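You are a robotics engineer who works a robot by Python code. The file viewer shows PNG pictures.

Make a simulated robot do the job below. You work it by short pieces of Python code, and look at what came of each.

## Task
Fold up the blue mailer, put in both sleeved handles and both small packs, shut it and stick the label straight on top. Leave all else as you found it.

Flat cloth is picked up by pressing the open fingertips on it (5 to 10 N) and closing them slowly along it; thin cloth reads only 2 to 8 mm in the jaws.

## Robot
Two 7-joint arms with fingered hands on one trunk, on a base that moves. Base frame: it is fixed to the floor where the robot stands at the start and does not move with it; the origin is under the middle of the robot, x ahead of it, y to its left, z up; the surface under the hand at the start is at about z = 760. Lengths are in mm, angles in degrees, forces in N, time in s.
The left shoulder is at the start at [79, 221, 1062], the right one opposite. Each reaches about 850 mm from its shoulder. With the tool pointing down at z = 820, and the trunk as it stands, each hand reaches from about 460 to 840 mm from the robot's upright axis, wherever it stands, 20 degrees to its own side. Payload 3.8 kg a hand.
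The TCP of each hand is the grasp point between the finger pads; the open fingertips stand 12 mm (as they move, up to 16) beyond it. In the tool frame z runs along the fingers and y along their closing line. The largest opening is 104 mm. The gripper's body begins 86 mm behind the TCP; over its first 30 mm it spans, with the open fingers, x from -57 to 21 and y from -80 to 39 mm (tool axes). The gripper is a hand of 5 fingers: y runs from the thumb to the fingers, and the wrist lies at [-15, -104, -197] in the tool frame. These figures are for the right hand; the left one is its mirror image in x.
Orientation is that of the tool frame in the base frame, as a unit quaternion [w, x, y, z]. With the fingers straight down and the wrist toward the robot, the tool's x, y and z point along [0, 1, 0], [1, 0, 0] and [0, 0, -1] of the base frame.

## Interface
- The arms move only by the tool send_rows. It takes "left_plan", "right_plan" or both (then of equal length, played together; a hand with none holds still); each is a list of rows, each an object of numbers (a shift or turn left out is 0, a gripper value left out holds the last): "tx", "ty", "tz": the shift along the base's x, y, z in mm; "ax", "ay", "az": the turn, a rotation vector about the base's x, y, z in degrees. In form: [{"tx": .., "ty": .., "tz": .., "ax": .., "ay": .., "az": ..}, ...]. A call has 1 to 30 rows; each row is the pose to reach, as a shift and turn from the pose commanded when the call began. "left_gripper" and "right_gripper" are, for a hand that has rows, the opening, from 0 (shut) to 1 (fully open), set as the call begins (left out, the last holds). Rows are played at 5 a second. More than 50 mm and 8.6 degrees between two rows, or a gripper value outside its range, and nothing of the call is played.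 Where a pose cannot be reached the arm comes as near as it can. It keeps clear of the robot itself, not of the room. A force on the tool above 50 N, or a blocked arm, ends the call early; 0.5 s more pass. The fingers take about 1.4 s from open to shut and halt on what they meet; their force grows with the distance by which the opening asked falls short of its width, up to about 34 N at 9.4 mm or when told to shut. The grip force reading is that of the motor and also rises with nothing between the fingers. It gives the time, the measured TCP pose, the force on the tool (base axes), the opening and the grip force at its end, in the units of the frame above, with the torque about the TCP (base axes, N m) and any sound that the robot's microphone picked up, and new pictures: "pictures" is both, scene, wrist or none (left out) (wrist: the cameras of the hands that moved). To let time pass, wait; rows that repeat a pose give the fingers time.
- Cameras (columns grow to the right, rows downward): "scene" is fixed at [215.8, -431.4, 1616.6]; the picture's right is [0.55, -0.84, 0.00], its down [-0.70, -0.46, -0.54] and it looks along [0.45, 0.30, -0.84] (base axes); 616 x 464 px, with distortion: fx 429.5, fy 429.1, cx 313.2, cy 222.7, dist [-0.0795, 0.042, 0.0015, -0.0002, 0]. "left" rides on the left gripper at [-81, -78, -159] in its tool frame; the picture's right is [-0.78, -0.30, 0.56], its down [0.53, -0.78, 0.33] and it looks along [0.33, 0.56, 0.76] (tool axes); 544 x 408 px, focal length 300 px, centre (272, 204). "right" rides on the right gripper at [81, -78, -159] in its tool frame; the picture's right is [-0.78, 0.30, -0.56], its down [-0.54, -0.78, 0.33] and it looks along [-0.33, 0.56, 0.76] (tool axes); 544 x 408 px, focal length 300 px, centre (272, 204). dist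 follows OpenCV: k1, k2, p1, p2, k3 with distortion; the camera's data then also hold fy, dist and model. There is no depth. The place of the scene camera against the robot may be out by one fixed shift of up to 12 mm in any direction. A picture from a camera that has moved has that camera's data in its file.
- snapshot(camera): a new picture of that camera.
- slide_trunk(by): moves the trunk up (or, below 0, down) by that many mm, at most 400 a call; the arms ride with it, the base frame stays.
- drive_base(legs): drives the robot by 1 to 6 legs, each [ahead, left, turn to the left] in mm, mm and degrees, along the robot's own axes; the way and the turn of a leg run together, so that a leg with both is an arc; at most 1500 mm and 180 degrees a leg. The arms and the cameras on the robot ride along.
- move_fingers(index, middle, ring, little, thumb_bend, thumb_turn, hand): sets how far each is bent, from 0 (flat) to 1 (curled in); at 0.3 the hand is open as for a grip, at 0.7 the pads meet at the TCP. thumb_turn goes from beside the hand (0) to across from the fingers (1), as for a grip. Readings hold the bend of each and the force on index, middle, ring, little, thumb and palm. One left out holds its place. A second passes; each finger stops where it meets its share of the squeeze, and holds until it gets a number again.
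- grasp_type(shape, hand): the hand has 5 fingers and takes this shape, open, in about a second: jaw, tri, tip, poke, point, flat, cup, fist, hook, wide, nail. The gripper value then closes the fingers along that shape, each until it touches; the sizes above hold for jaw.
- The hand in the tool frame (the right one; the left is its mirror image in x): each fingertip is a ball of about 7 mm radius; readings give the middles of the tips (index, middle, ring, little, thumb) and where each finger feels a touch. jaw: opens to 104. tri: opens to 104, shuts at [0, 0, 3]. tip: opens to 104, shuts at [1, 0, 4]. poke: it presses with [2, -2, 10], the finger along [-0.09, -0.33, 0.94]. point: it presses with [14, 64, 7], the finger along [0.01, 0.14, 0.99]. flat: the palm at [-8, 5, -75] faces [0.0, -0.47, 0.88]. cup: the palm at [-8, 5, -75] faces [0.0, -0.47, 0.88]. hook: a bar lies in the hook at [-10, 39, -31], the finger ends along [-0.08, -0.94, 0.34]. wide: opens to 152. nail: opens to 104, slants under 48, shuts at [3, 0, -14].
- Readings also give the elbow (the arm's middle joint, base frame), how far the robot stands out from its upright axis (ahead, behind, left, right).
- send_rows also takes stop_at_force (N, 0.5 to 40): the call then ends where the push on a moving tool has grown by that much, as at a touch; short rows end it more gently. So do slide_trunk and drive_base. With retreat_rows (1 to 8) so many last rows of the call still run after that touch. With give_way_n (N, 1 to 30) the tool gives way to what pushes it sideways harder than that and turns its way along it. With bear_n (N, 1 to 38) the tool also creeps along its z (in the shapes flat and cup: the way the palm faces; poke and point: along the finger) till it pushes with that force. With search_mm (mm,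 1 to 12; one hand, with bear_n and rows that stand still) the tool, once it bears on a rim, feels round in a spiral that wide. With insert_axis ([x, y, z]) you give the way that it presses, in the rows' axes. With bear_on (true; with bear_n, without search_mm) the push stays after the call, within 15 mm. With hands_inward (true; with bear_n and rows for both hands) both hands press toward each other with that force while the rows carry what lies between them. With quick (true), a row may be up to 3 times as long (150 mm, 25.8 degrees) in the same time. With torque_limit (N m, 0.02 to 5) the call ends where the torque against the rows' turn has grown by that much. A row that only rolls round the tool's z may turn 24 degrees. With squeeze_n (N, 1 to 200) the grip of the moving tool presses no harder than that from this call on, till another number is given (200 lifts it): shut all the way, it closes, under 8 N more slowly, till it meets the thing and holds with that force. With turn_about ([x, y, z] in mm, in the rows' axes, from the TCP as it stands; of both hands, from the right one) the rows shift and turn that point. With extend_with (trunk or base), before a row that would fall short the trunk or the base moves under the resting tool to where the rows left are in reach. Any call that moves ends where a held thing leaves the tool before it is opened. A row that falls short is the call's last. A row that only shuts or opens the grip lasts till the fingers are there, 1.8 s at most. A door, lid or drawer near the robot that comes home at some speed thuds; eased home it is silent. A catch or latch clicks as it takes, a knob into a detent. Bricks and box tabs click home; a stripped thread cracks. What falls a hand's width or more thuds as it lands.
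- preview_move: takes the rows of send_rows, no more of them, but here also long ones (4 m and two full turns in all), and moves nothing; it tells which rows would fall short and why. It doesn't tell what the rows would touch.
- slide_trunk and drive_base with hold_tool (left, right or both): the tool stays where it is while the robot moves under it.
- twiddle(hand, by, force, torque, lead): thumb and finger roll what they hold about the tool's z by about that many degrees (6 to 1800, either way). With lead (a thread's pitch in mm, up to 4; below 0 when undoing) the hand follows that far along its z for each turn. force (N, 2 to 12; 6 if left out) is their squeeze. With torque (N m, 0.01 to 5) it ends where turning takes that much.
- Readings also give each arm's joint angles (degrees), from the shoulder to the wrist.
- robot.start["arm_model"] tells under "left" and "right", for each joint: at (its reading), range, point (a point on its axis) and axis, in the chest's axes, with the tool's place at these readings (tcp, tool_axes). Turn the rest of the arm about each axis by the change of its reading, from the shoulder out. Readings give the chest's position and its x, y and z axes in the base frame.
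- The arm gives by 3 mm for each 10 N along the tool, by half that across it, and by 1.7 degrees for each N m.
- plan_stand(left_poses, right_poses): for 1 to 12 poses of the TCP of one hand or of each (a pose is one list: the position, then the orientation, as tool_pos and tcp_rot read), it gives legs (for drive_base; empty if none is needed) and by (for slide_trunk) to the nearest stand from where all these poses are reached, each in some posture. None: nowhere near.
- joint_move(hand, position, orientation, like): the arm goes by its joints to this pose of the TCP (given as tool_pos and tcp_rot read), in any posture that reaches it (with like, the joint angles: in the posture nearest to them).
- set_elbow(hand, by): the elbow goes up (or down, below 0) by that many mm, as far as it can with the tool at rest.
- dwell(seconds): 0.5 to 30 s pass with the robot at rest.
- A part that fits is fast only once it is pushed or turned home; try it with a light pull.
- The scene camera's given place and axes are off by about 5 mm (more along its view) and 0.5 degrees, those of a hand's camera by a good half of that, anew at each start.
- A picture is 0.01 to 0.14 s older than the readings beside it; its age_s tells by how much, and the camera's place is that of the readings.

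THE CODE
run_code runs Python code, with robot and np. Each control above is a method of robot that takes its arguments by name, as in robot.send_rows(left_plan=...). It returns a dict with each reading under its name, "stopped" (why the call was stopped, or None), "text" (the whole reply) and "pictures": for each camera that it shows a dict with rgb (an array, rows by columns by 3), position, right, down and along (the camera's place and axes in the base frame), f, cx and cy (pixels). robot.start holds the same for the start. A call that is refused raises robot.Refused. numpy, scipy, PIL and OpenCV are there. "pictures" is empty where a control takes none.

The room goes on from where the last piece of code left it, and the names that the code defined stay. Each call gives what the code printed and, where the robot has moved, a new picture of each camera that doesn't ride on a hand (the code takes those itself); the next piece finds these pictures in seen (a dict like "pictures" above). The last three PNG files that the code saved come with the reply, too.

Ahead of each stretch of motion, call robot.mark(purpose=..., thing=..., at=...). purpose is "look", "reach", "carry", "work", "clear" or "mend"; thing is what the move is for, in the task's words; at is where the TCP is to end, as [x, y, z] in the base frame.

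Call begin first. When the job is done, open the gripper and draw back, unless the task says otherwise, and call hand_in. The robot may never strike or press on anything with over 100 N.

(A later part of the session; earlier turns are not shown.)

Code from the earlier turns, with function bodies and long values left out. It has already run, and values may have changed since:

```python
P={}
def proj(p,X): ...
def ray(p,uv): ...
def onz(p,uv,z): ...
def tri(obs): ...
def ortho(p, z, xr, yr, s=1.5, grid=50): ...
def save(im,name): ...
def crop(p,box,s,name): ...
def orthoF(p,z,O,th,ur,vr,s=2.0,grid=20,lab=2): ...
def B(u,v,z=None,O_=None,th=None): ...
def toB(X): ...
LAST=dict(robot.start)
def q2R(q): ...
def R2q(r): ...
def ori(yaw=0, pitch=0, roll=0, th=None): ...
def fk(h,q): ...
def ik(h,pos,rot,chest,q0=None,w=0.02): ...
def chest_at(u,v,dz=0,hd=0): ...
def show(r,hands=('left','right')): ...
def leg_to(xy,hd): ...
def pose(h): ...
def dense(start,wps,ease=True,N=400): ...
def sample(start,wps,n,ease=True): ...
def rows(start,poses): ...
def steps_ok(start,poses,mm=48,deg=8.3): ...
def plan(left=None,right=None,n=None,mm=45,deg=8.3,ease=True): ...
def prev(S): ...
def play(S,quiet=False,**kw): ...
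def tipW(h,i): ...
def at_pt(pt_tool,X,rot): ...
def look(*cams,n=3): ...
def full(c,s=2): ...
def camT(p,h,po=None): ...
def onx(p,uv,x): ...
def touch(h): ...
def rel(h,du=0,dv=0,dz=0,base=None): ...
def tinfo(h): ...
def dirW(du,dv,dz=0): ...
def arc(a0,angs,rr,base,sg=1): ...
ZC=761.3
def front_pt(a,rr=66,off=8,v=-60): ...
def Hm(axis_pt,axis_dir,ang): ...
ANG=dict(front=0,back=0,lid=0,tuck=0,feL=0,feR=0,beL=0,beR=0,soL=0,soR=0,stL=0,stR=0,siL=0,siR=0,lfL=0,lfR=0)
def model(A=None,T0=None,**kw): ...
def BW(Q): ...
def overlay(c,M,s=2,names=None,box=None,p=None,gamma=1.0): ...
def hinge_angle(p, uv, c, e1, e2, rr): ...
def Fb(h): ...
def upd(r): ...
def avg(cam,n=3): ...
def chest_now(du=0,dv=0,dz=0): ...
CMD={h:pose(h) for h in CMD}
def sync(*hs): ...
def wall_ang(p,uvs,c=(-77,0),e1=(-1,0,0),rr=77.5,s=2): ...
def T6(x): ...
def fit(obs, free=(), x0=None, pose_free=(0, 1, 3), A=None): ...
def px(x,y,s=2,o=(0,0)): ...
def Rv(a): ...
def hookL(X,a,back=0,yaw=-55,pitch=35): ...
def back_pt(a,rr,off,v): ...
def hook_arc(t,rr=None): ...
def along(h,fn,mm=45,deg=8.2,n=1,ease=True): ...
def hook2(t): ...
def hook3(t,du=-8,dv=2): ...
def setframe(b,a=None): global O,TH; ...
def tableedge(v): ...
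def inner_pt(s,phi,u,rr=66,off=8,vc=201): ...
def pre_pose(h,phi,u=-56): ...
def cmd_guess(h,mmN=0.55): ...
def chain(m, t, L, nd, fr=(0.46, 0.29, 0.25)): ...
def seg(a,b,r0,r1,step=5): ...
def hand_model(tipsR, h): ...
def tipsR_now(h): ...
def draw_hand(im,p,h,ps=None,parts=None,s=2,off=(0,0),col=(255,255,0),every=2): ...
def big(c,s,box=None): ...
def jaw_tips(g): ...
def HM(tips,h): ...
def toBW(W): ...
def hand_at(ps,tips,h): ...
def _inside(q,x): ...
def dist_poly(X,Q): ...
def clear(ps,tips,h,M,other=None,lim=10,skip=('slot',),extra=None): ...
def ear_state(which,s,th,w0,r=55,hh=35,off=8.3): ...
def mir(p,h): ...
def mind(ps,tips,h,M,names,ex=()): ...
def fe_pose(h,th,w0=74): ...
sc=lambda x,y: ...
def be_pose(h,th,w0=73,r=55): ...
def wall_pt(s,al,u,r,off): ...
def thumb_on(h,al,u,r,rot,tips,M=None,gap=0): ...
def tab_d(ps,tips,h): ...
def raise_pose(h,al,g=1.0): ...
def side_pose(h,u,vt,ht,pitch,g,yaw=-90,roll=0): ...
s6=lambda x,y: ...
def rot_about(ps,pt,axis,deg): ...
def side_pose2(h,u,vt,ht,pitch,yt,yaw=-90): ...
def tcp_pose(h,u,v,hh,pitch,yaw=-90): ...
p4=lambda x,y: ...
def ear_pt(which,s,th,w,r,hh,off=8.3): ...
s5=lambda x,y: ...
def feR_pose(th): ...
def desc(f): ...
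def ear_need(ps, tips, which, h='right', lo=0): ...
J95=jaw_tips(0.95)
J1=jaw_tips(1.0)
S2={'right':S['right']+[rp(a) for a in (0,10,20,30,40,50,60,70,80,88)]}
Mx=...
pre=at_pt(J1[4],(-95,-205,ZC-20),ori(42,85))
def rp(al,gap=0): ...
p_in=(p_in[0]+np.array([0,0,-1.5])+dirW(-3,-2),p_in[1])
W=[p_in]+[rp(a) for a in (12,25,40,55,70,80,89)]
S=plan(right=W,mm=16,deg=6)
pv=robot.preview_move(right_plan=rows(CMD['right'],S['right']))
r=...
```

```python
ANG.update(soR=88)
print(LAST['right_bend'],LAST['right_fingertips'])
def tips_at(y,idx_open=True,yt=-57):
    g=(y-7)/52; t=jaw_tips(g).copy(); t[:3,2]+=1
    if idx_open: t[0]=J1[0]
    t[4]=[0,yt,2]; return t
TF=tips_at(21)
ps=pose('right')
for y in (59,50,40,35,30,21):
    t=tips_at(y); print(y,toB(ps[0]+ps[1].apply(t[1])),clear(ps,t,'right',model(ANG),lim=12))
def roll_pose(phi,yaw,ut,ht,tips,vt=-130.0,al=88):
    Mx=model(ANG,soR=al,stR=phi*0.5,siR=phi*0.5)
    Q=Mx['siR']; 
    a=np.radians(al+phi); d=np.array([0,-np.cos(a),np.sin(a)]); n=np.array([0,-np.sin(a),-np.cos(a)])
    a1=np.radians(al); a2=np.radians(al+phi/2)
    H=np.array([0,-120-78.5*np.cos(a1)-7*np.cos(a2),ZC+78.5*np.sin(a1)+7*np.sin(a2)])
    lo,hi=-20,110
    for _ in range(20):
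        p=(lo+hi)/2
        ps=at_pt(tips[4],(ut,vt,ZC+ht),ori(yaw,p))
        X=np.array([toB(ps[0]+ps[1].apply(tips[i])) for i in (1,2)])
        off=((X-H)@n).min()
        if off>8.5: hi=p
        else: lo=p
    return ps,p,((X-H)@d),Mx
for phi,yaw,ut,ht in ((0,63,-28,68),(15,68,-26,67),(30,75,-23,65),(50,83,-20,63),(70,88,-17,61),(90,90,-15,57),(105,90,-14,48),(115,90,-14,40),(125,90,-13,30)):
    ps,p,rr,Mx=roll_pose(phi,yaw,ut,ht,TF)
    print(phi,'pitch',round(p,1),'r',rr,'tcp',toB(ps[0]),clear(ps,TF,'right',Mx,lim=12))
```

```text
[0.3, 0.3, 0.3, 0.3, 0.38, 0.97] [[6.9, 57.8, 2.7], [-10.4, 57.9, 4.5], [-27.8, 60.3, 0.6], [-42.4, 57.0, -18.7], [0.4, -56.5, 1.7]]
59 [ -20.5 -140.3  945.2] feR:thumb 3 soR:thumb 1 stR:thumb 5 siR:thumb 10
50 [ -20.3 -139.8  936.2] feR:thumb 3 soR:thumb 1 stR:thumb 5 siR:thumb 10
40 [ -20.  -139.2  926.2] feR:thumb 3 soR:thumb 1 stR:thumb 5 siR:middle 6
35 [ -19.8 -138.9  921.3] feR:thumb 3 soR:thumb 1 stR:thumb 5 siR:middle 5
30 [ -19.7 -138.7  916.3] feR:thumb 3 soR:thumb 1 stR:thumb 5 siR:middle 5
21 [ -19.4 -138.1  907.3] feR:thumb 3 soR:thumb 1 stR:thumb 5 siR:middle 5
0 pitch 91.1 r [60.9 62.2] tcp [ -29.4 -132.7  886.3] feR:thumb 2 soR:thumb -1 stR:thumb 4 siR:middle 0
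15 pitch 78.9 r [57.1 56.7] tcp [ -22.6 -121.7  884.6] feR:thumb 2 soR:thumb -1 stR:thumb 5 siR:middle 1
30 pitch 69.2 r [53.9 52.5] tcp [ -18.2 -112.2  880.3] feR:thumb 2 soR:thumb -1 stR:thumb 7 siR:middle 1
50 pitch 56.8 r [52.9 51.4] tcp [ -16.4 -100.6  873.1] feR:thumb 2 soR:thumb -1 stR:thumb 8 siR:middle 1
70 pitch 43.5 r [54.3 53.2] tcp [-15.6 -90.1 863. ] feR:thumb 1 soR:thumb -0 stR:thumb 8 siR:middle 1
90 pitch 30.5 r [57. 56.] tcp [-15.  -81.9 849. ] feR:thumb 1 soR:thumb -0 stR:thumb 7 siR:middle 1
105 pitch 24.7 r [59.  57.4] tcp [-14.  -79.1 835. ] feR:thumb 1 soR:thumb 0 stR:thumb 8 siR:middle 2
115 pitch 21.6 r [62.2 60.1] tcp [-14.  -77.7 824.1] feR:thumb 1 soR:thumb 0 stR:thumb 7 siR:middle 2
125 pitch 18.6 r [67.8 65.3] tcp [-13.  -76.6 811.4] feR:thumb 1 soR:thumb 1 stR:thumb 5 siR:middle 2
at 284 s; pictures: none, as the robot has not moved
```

```python
robot.mark(purpose='work',thing='fold the right inner wall of the mailer over the ears',at=[float(x) for x in roll_pose(112,90,-14,43,TF)[0][0]])
r=robot.move_fingers(middle=0.6,ring=0.6,little=0.6,hand='right'); upd(r); show(r); tinfo('right')
t=np.array(LAST['right_fingertips']); print(t,LAST['right_bend'])
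ok=abs(t[1,1]-20)<5 and abs(t[2,1]-21)<6 and max(LAST['right_finger forces'][:4])<2
print(ok)
if ok:
    TF=t.copy(); TF[4]=[0,-58,2]
    W=[]
    for phi,yaw,ut,ht,vt in ((8,65,-27,67,-130),(28,74,-23,65,-129.5),(50,83,-20,63,-129),(70,88,-17,61,-128),(90,90,-15,56,-127),(112,90,-14,43,-126)):
        ps,p,rr,Mx=roll_pose(phi,yaw,ut,ht,TF,vt); W.append(ps); print(phi,round(p),rr)
    S=plan(right=W,mm=12,deg=6)
    pv=robot.preview_move(right_plan=rows(CMD['right'],S['right'])); print(len(S['right']),pv['text'].split('\n')[0], min(tab_d(q,TF,'right') for q in S['right']))
    if 'every row' in pv['text'] and min(tab_d(q,TF,'right') for q in S['right'])>12:
        r=play(S); tinfo('right')
look('scene','left','right')
M=model(ANG,stR=56,siR=56)
save(overlay('scene',M,4,None,(110,130,370,370)),'a.png')
save(overlay('right',M,2),'b.png')
save(overlay('left',M,2),'c.png')
```

```text
t 284.9 stopped None {}
  left box [-11.8  97.3 773.5] F(box) [-1.3  4.9 24. ] T [-1.57, 0.42, -0.16] w 100.1 ff [0.1, 20.6, 0.0, 0.0, 7.5, 0.0] elb [-230.5  424.1  908.7]
  right box [ -29.4 -135.8  886.6] F(box) [-0.5 -3.2 -0.2] T [-0.2, 0.1, 0.01] w 99.3 ff [0.0, 0.1, 0.0, 0.1, 3.4, 0.0] elb [-423.6 -252.2  779.7]
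    right index tip [ -36.1 -133.4  944.4] tool [ 6.9 57.8  2.7] touch None
    right thumb tip [ -27.3 -131.   830.3] tool [  0.4 -56.5   1.7] touch (array([ -28. , -123.7,  824.3]), 'rel', array([-0.8,  7.3, -6. ]))
[[  6.9  57.8   2.7]
 [-10.4  19.2   4. ]
 [-28.5  21.3  -0.2]
 [-43.4  25.3 -12. ]
 [  0.4 -56.5   1.7]] [0.3, 0.6, 0.6, 0.58, 0.38, 0.98]
True
8 84 [57.5 58.9]
28 70 [53.4 52.9]
50 57 [52.7 52. ]
70 44 [55.  54.8]
90 31 [58.5 58.3]
112 21 [65.1 63.9]
17 every row is in reach 27.277121575535872
t 288.8 stopped None {}
  left box [-11.8  97.5 773.6] F(box) [-0.2  5.5 24.9] T [-1.72, 0.48, -0.15] w 99.9 ff [0.0, 22.2, 0.0, 0.0, 8.2, 0.0] elb [-234.   427.2  906.8]
  right box [-12.7 -75.  828.8] F(box) [-0.6 -6.4  4. ] T [-0.22, 0.08, -0.03] w 101.0 ff [0.0, 1.3, 0.0, 0.0, 5.3, 0.0] elb [-276.2 -384.8  883.2]
  >> right joints allow a turn about the tool's z of: [190.0, -140.0]
    right index tip [-19.5 -19.7 845.9] tool [ 6.9 57.8  2.7] touch None
    right middle tip [ -1.5 -50.1 833.7] tool [-11.1  25.1   3.8] touch (array([ -0.8, -47.9, 825.2]), 'rel', array([ 0.7,  2.2, -8.5]))
    right thumb tip [ -15.7 -129.3  807.9] tool [  2.9 -58.2   1.2] touch (array([ -15.7, -122.3,  808.4]), 'rel', array([0. , 7. , 0.5]))
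at 289 s; pictures: scene, a.png, b.png, c.png
```

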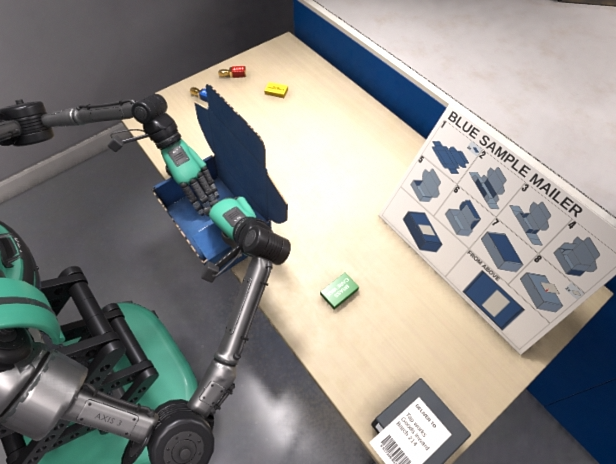

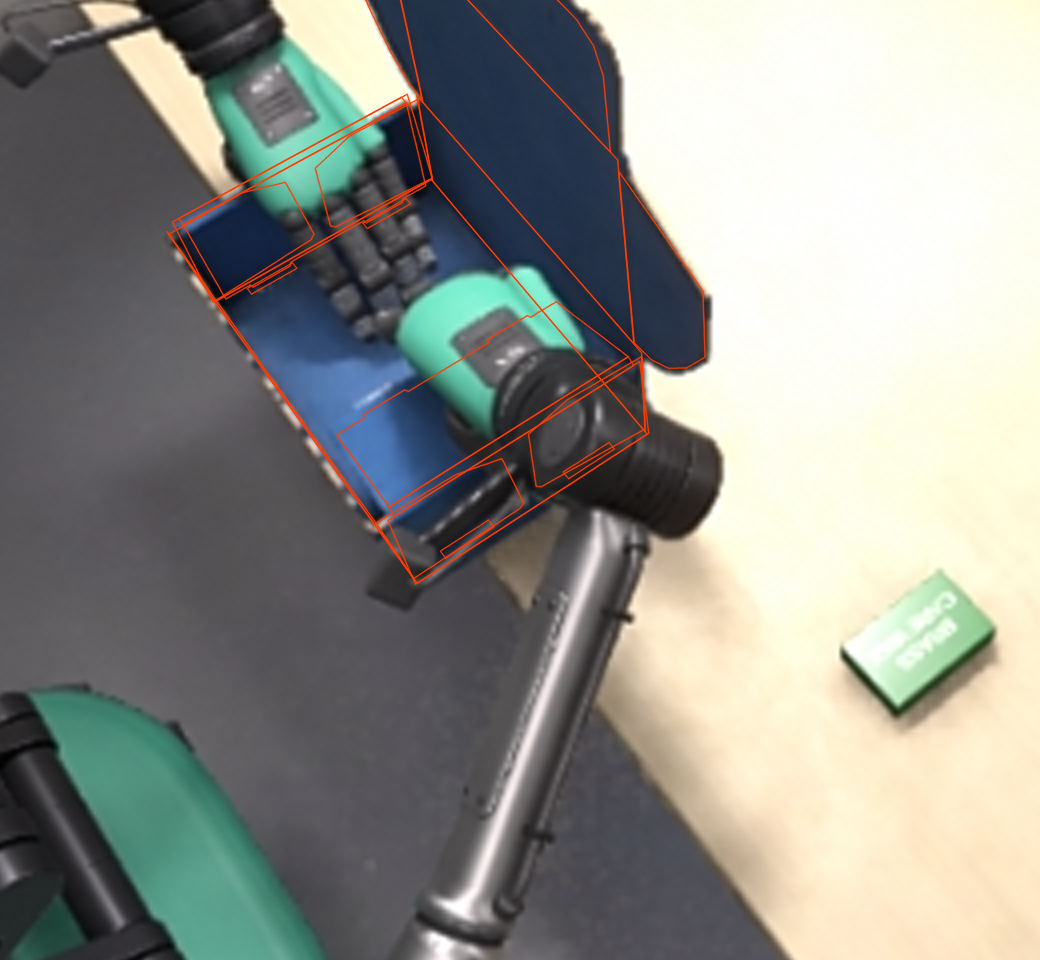

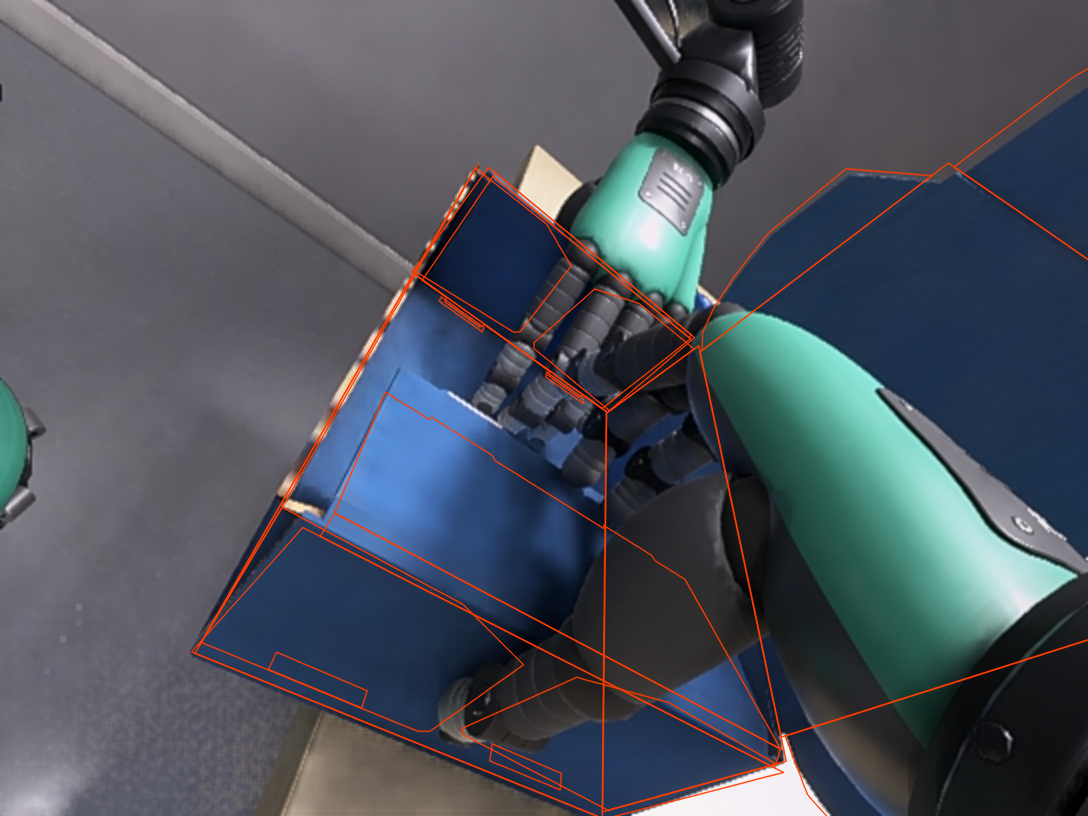

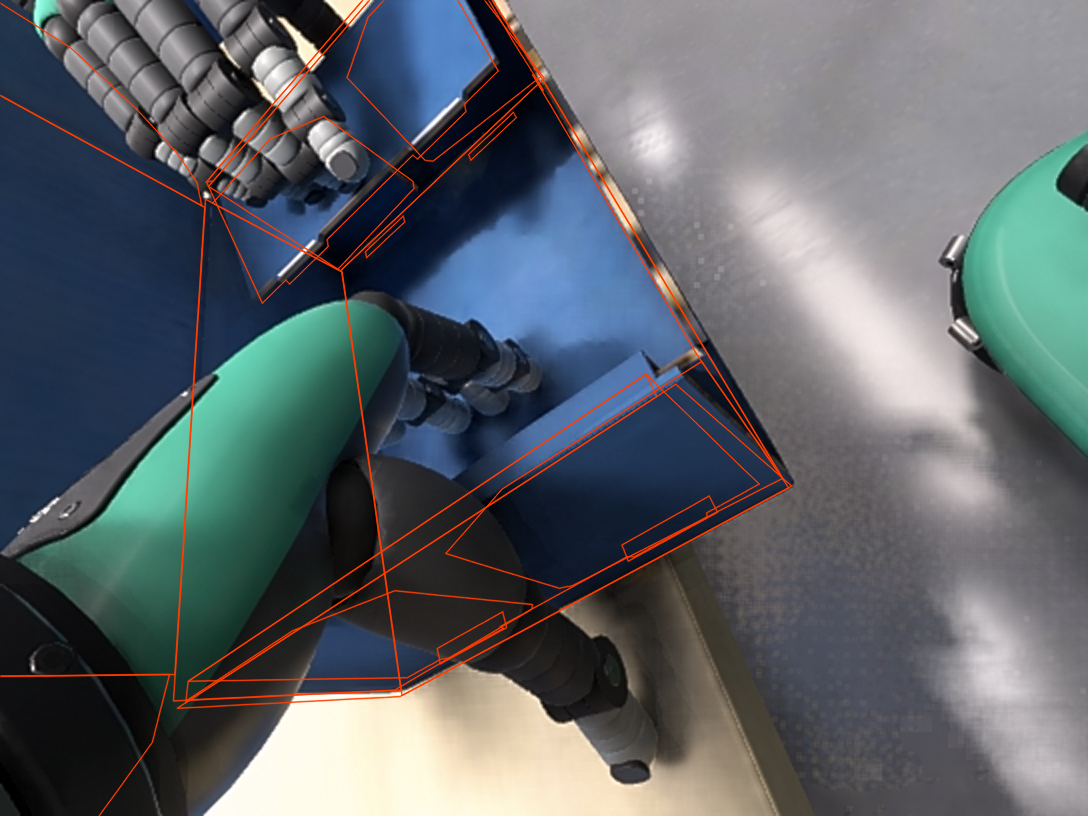

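```python
W=[tcp_pose('right',-13,74,64,18),tcp_pose('right',-13,80,47,12),tcp_pose('right',-13,88.5,31,8),tcp_pose('right',-13,98.5,15,5)]
print([toB(w[0]) for w in W])
S=plan(right=W,mm=8,deg=4)
S['right']=[CMD['right']]+S['right']
print(len(S['right']))
pv=robot.preview_move(right_plan=rows(CMD['right'],S['right'])); print(pv['text'].split('\n')[0])
if 'every row' in pv['text']:
    robot.mark(purpose='work',thing='press the right inner wall of the mailer down against the ears',at=[float(x) for x in W[-1][0]])
    r=play(S,right_gripper=0,squeeze_n=10); tinfo('right')
look('scene','left','right')
M=model(ANG,stR=85,siR=80)
save(overlay('right',M,2),'b.png')
save(overlay('left',M,2),'c.png')
```

```text
[array([-13. , -74. , 825.3]), array([-13. , -80. , 808.3]), array([-13. , -88.5, 792.3]), array([-13. , -98.5, 776.3])]
13
every row is in reach
t 292.0 stopped None {}
  left box [-11.8  97.2 773.6] F(box) [ 0.2  3.7 26.6] T [-1.58, 0.39, -0.1] w 99.9 ff [0.1, 22.2, 0.0, 0.1, 5.9, 0.0] elb [-233.   425.8  906.5]
  right box [-12.3 -97.6 778.1] F(box) [0.6 2.  1.9] T [-0.03, -0.04, 0.05] w 57.4 ff [0.8, 0.0, 0.0, 1.5, 0.1, 0.1] elb [-267.4 -388.3  891.3]
  >> right joints allow a turn about the tool's z of: [130.0, -140.0]
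    right index tip [-18.4 -84.3 775.5] tool [ 6.1 13.1  3.7] touch (array([-18.7, -90.2, 772.9]), 'rel', array([-0.3, -5.9, -2.6]))
    right little tip [ 31.3 -92.9 791. ] tool [-43.7   5.6 -12.3] touch (array([ 30.2, -96. , 788.7]), 'rel', array([-1.2, -3.1, -2.3]))
    right thumb tip [ -12.2 -149.8  770.4] tool [  0.3 -52.6   3.2] touch None
at 292 s; pictures: scene, b.png, c.png
```

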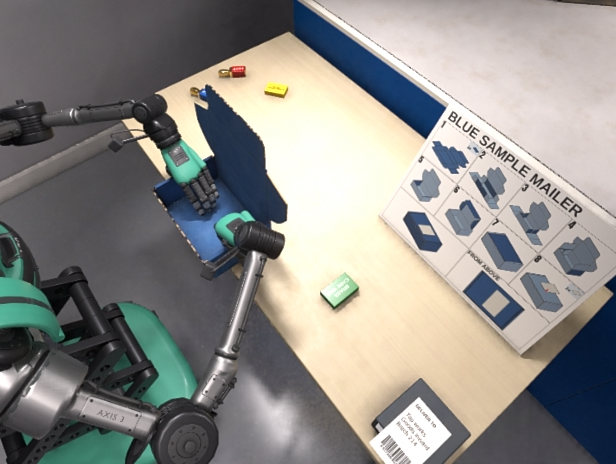

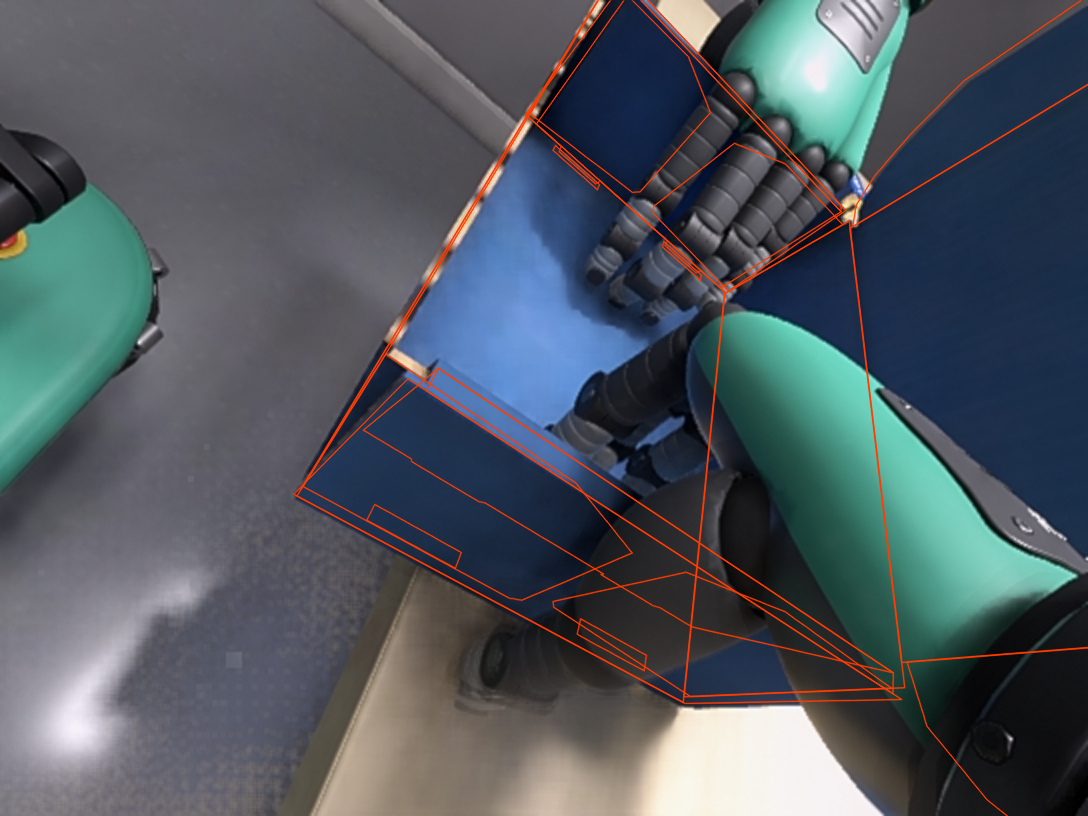

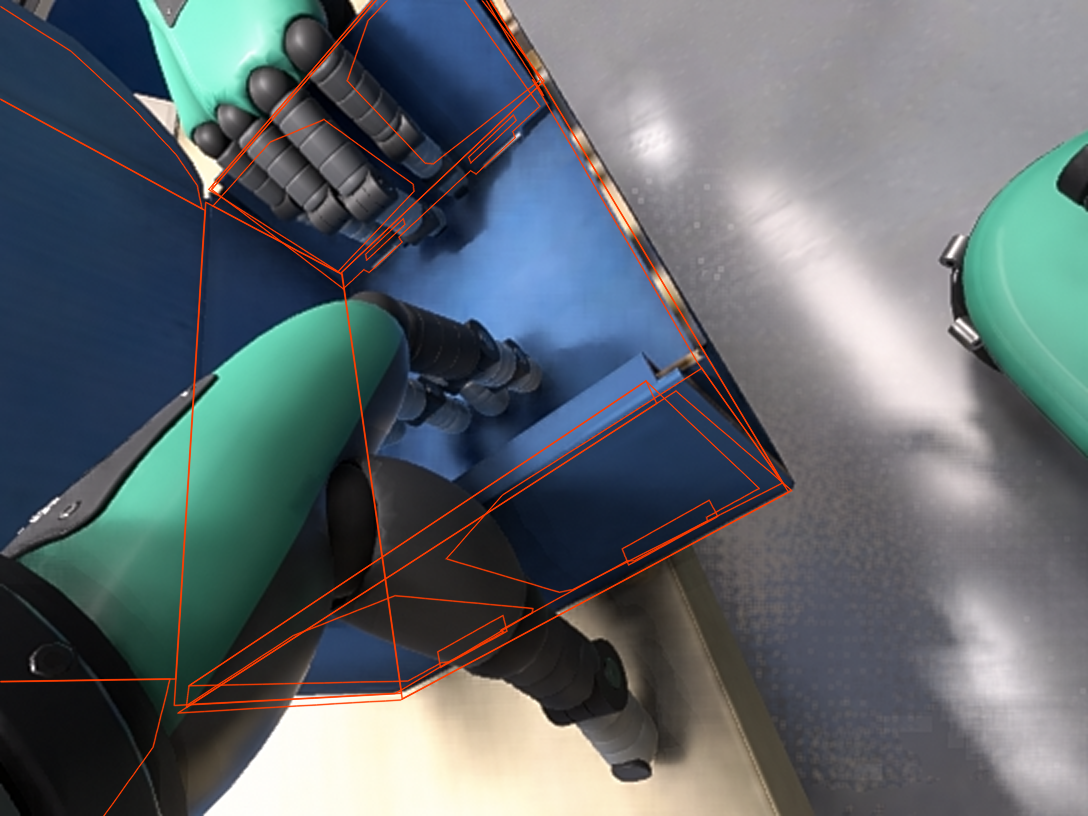

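```python
r=robot.snapshot(camera='right'); print([k for k in r.keys()]); print(r['text'][:1500])
look('left','right')
save(overlay('right',M,2),'b.png')
save(overlay('left',M,5,['siR','slotRa','slotRb','base'],(140,20,320,170),gamma=0.6),'c.png')
```

```text
['stopped', 'text', 'taken', 'pictures']
taken
at 293 s; pictures: b.png, c.png
```

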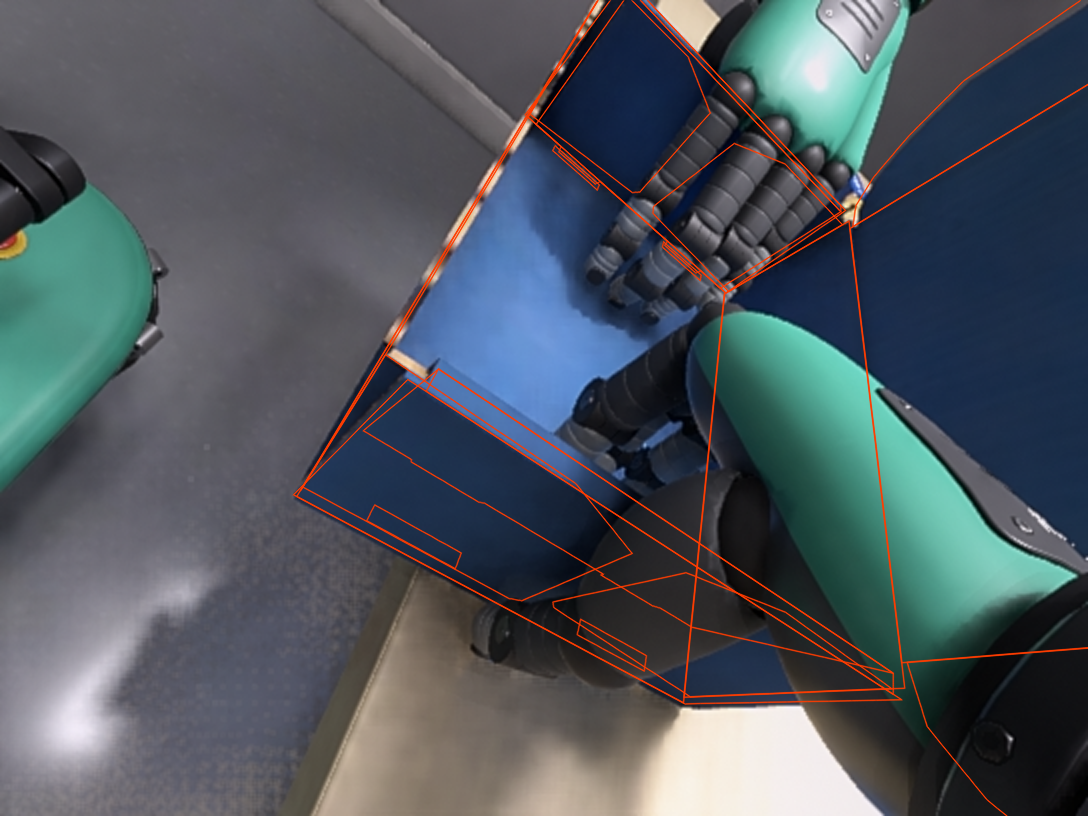

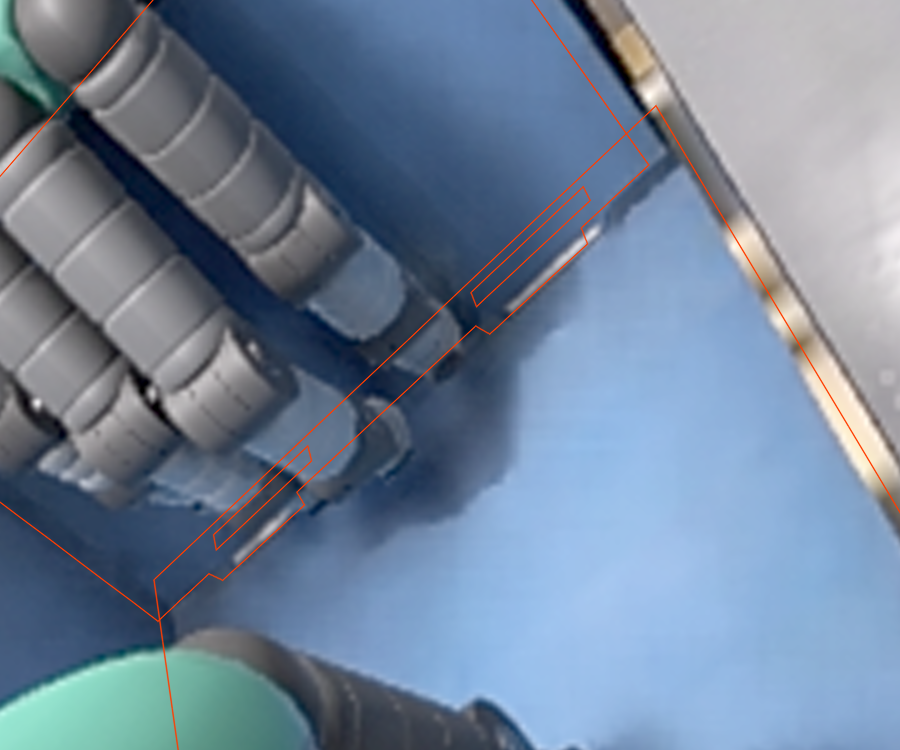

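```python
rowsR=[tcp_pose('right',-13,v,hh,p) for v,hh,p in ((101,15.5,5),(104,16,6),(107.5,17,7),(111,18,8),(114.5,19,9),(117,19.5,10),(117,19.5,10))]
robot.mark(purpose='work',thing='press the right inner wall out till its tabs click into the slots',at=[float(x) for x in rowsR[-1][0]])
LAST.pop('heard',None)
r=play({'right':rowsR},right_gripper=0,squeeze_n=34); tinfo('right'); print(r.get('heard'))
look('scene','left','right')
M=model(ANG,stR=92,siR=88)
save(overlay('right',M,2),'b.png')
save(overlay('left',M,5,['siR','slotRa','slotRb','base'],(140,20,320,170),gamma=0.6),'c.png')
```

```text
t 294.8 stopped None {}
  left box [-11.7  94.4 773.5] F(box) [-1.  -3.7 24.1] T [-1.56, 0.34, -0.07] w 99.9 ff [0.0, 23.7, 0.1, 0.1, 1.2, 0.0] elb [-230.9  423.3  904.2]
  right box [ -10.4 -114.6  777.7] F(box) [-0.2  7.5 -1.8] T [0.01, -0.05, 0.03] w 0.0 ff [19.1, 12.0, 0.0, 0.1, 23.5, 0.0] elb [-284.1 -397.3  891.2]
  >> right joints allow a turn about the tool's z of: [130.0, -140.0]
    right index tip [ -16.8 -114.9  774.6] tool [ 6.4 -0.8  3. ] touch (array([ -16.6, -118.8,  775. ]), 'rel', array([ 0.2, -3.9,  0.4]))
    right middle tip [   0.  -114.6  775.8] tool [-10.4  -0.3   1.9] touch (array([  -0.5, -119.4,  775.3]), 'rel', array([-0.5, -4.8, -0.4]))
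    right thumb tip [ -12.  -133.5  772.3] tool [  1.6 -19.5   2. ] touch (array([ -11.4, -127.9,  772.6]), 'rel', array([0.6, 5.5, 0.3]))
None
at 295 s; pictures: scene, b.png, c.png
```

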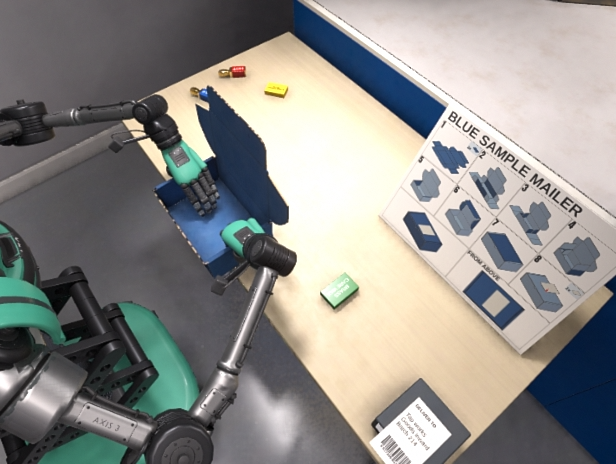

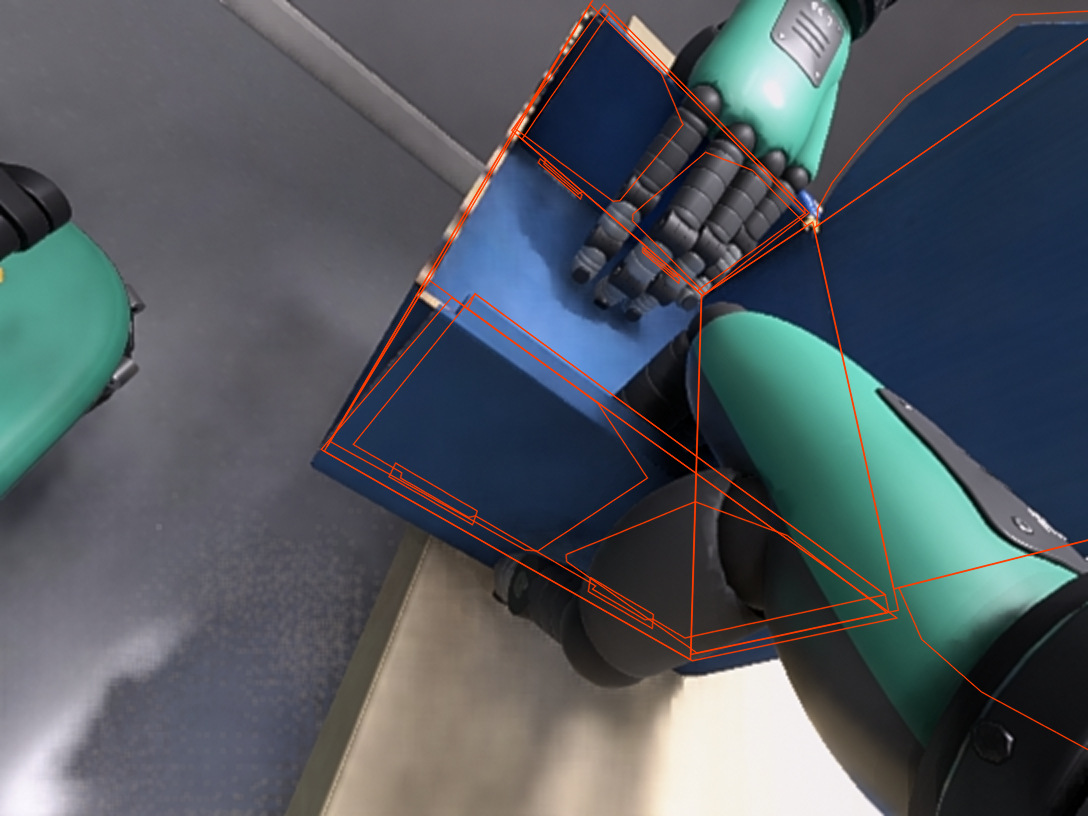

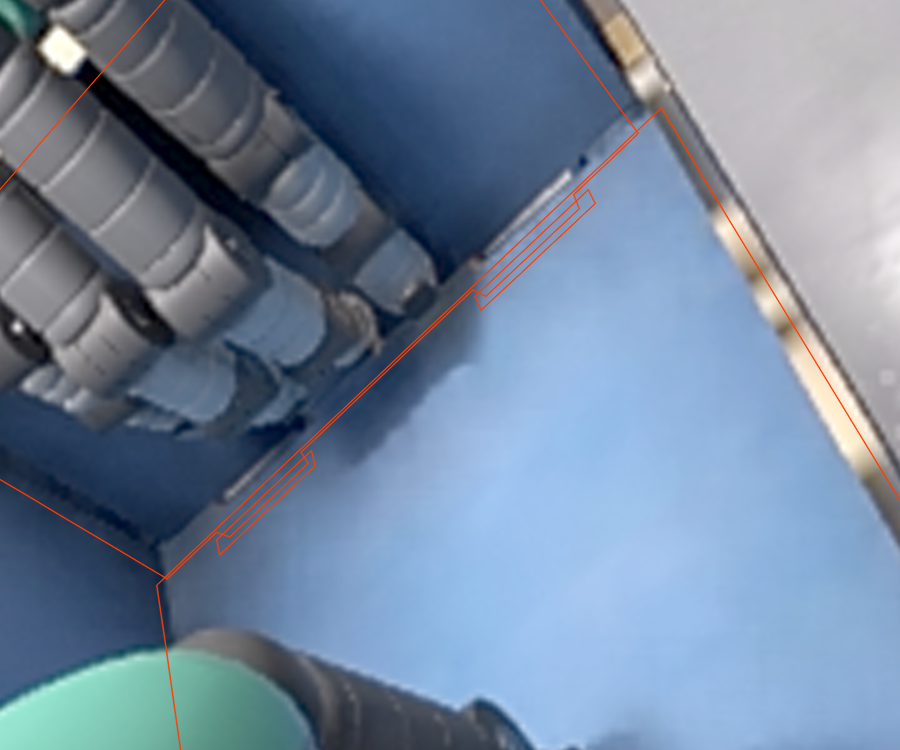

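```python
rowsR=[tcp_pose('right',-12.5,v,hh,p) for v,hh,p in ((116.5,17.5,10),(116,15.5,10),(116,13.5,10),(116,12,10),(116,12,10))]
robot.mark(purpose='work',thing='press the right side wall down till its tabs click',at=[float(x) for x in rowsR[-1][0]])
r=play({'right':rowsR},stop_at_force=22); tinfo('right'); print(r.get('heard'))
look('scene','left','right')
save(overlay('right',M,2),'b.png')
save(overlay('left',M,5,[],(140,20,320,170),gamma=0.6),'c.png')
```

```text
t 296.1 stopped None {}
  left box [-11.9  93.8 773.3] F(box) [-0.2 -5.1 25.4] T [-1.62, 0.38, -0.06] w 99.4 ff [0.1, 24.0, 0.1, 0.0, 1.7, 0.1] elb [-230.9  423.3  904.2]
  right box [ -10.9 -115.   777.9] F(box) [-0.3  6.2  6.5] T [-0.09, 0.01, 0.05] w 0.0 ff [18.3, 15.4, 0.0, 0.1, 27.4, 0.1] elb [-285.9 -395.9  890.3]
  >> right joints allow a turn about the tool's z of: [130.0, -140.0]
    right index tip [ -16.8 -116.5  774.4] tool [ 5.9 -2.1  3.2] touch (array([ -16.6, -119.3,  774.6]), 'rel', array([ 0.2, -2.8,  0.2]))
    right middle tip [  -0.4 -115.1  777.5] tool [-10.5  -0.2   0.4] touch (array([  -0.4, -119.2,  776.5]), 'rel', array([ 0. , -4.1, -0.9]))
    right thumb tip [ -12.4 -133.9  772.5] tool [  1.6 -19.5   2. ] touch (array([ -12.3, -128.8,  771.8]), 'rel', array([ 0.2,  5.1, -0.7]))
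None
at 296 s; pictures: scene, b.png, c.png
```

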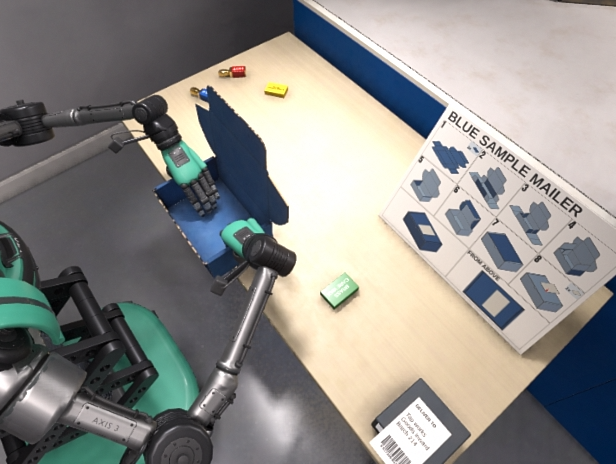

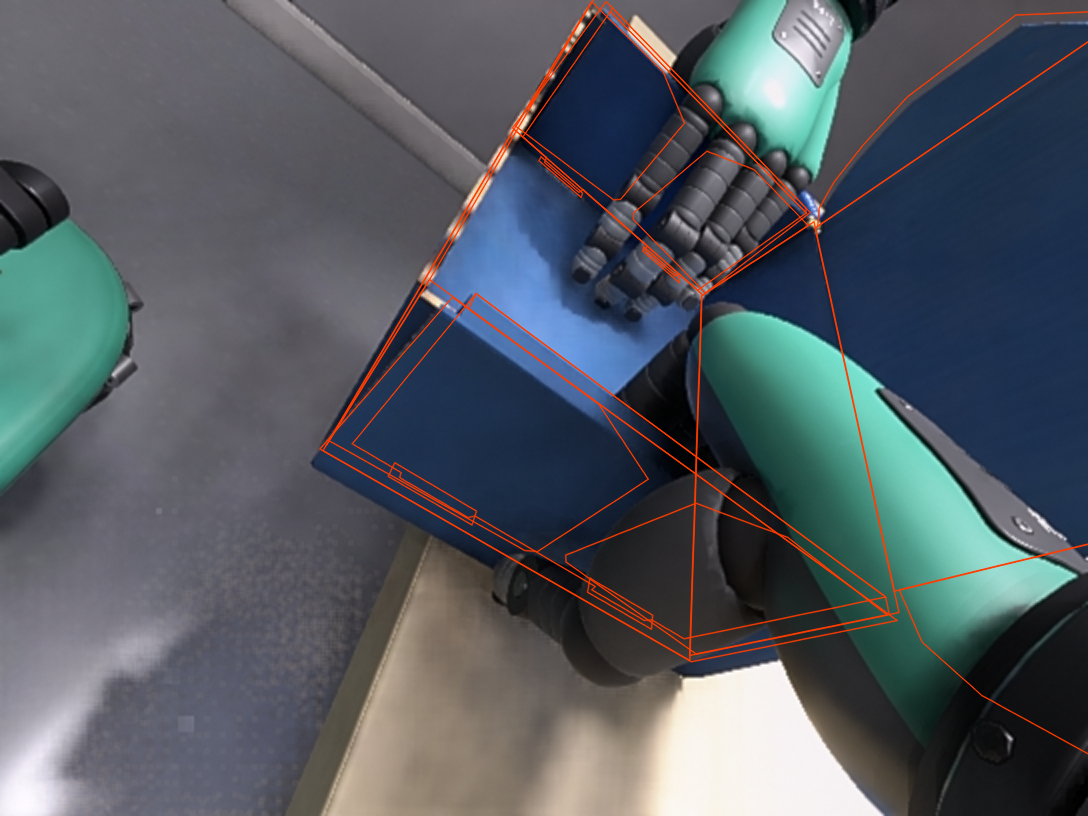

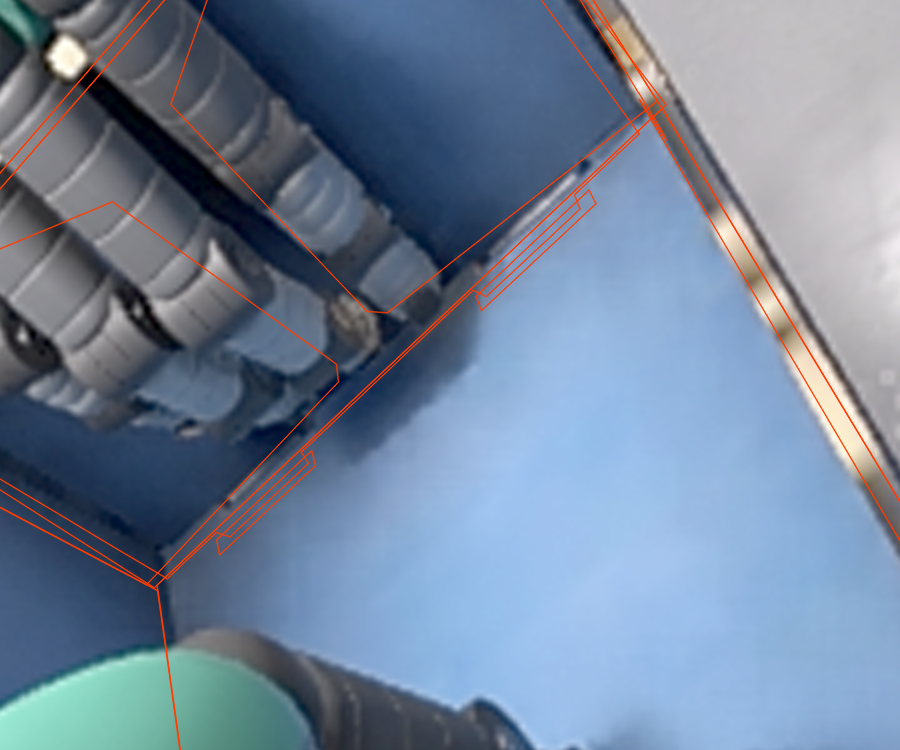

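```python
look('left','right',n=8)
from PIL import Image
def zoom(c,box,s,gamma=0.6,name=None):
    a=np.asarray(P[c]['rgb']).astype(float)[box[1]:box[3],box[0]:box[2]]
    a=(np.clip(a/255,0,1)**gamma*255).astype(np.uint8)
    im=Image.fromarray(a).resize((a.shape[1]*s,a.shape[0]*s),Image.LANCZOS)
    if name: im.save(name)
    return im
zoom('left',(160,25,285,145),10,0.55,'a.png')
zoom('right',(250,50,365,160),10,0.5,'b.png')
zoom('right',(140,110,400,350),5,0.5,'c.png')
```

```text
at 296 s; pictures: a.png, b.png, c.png
```

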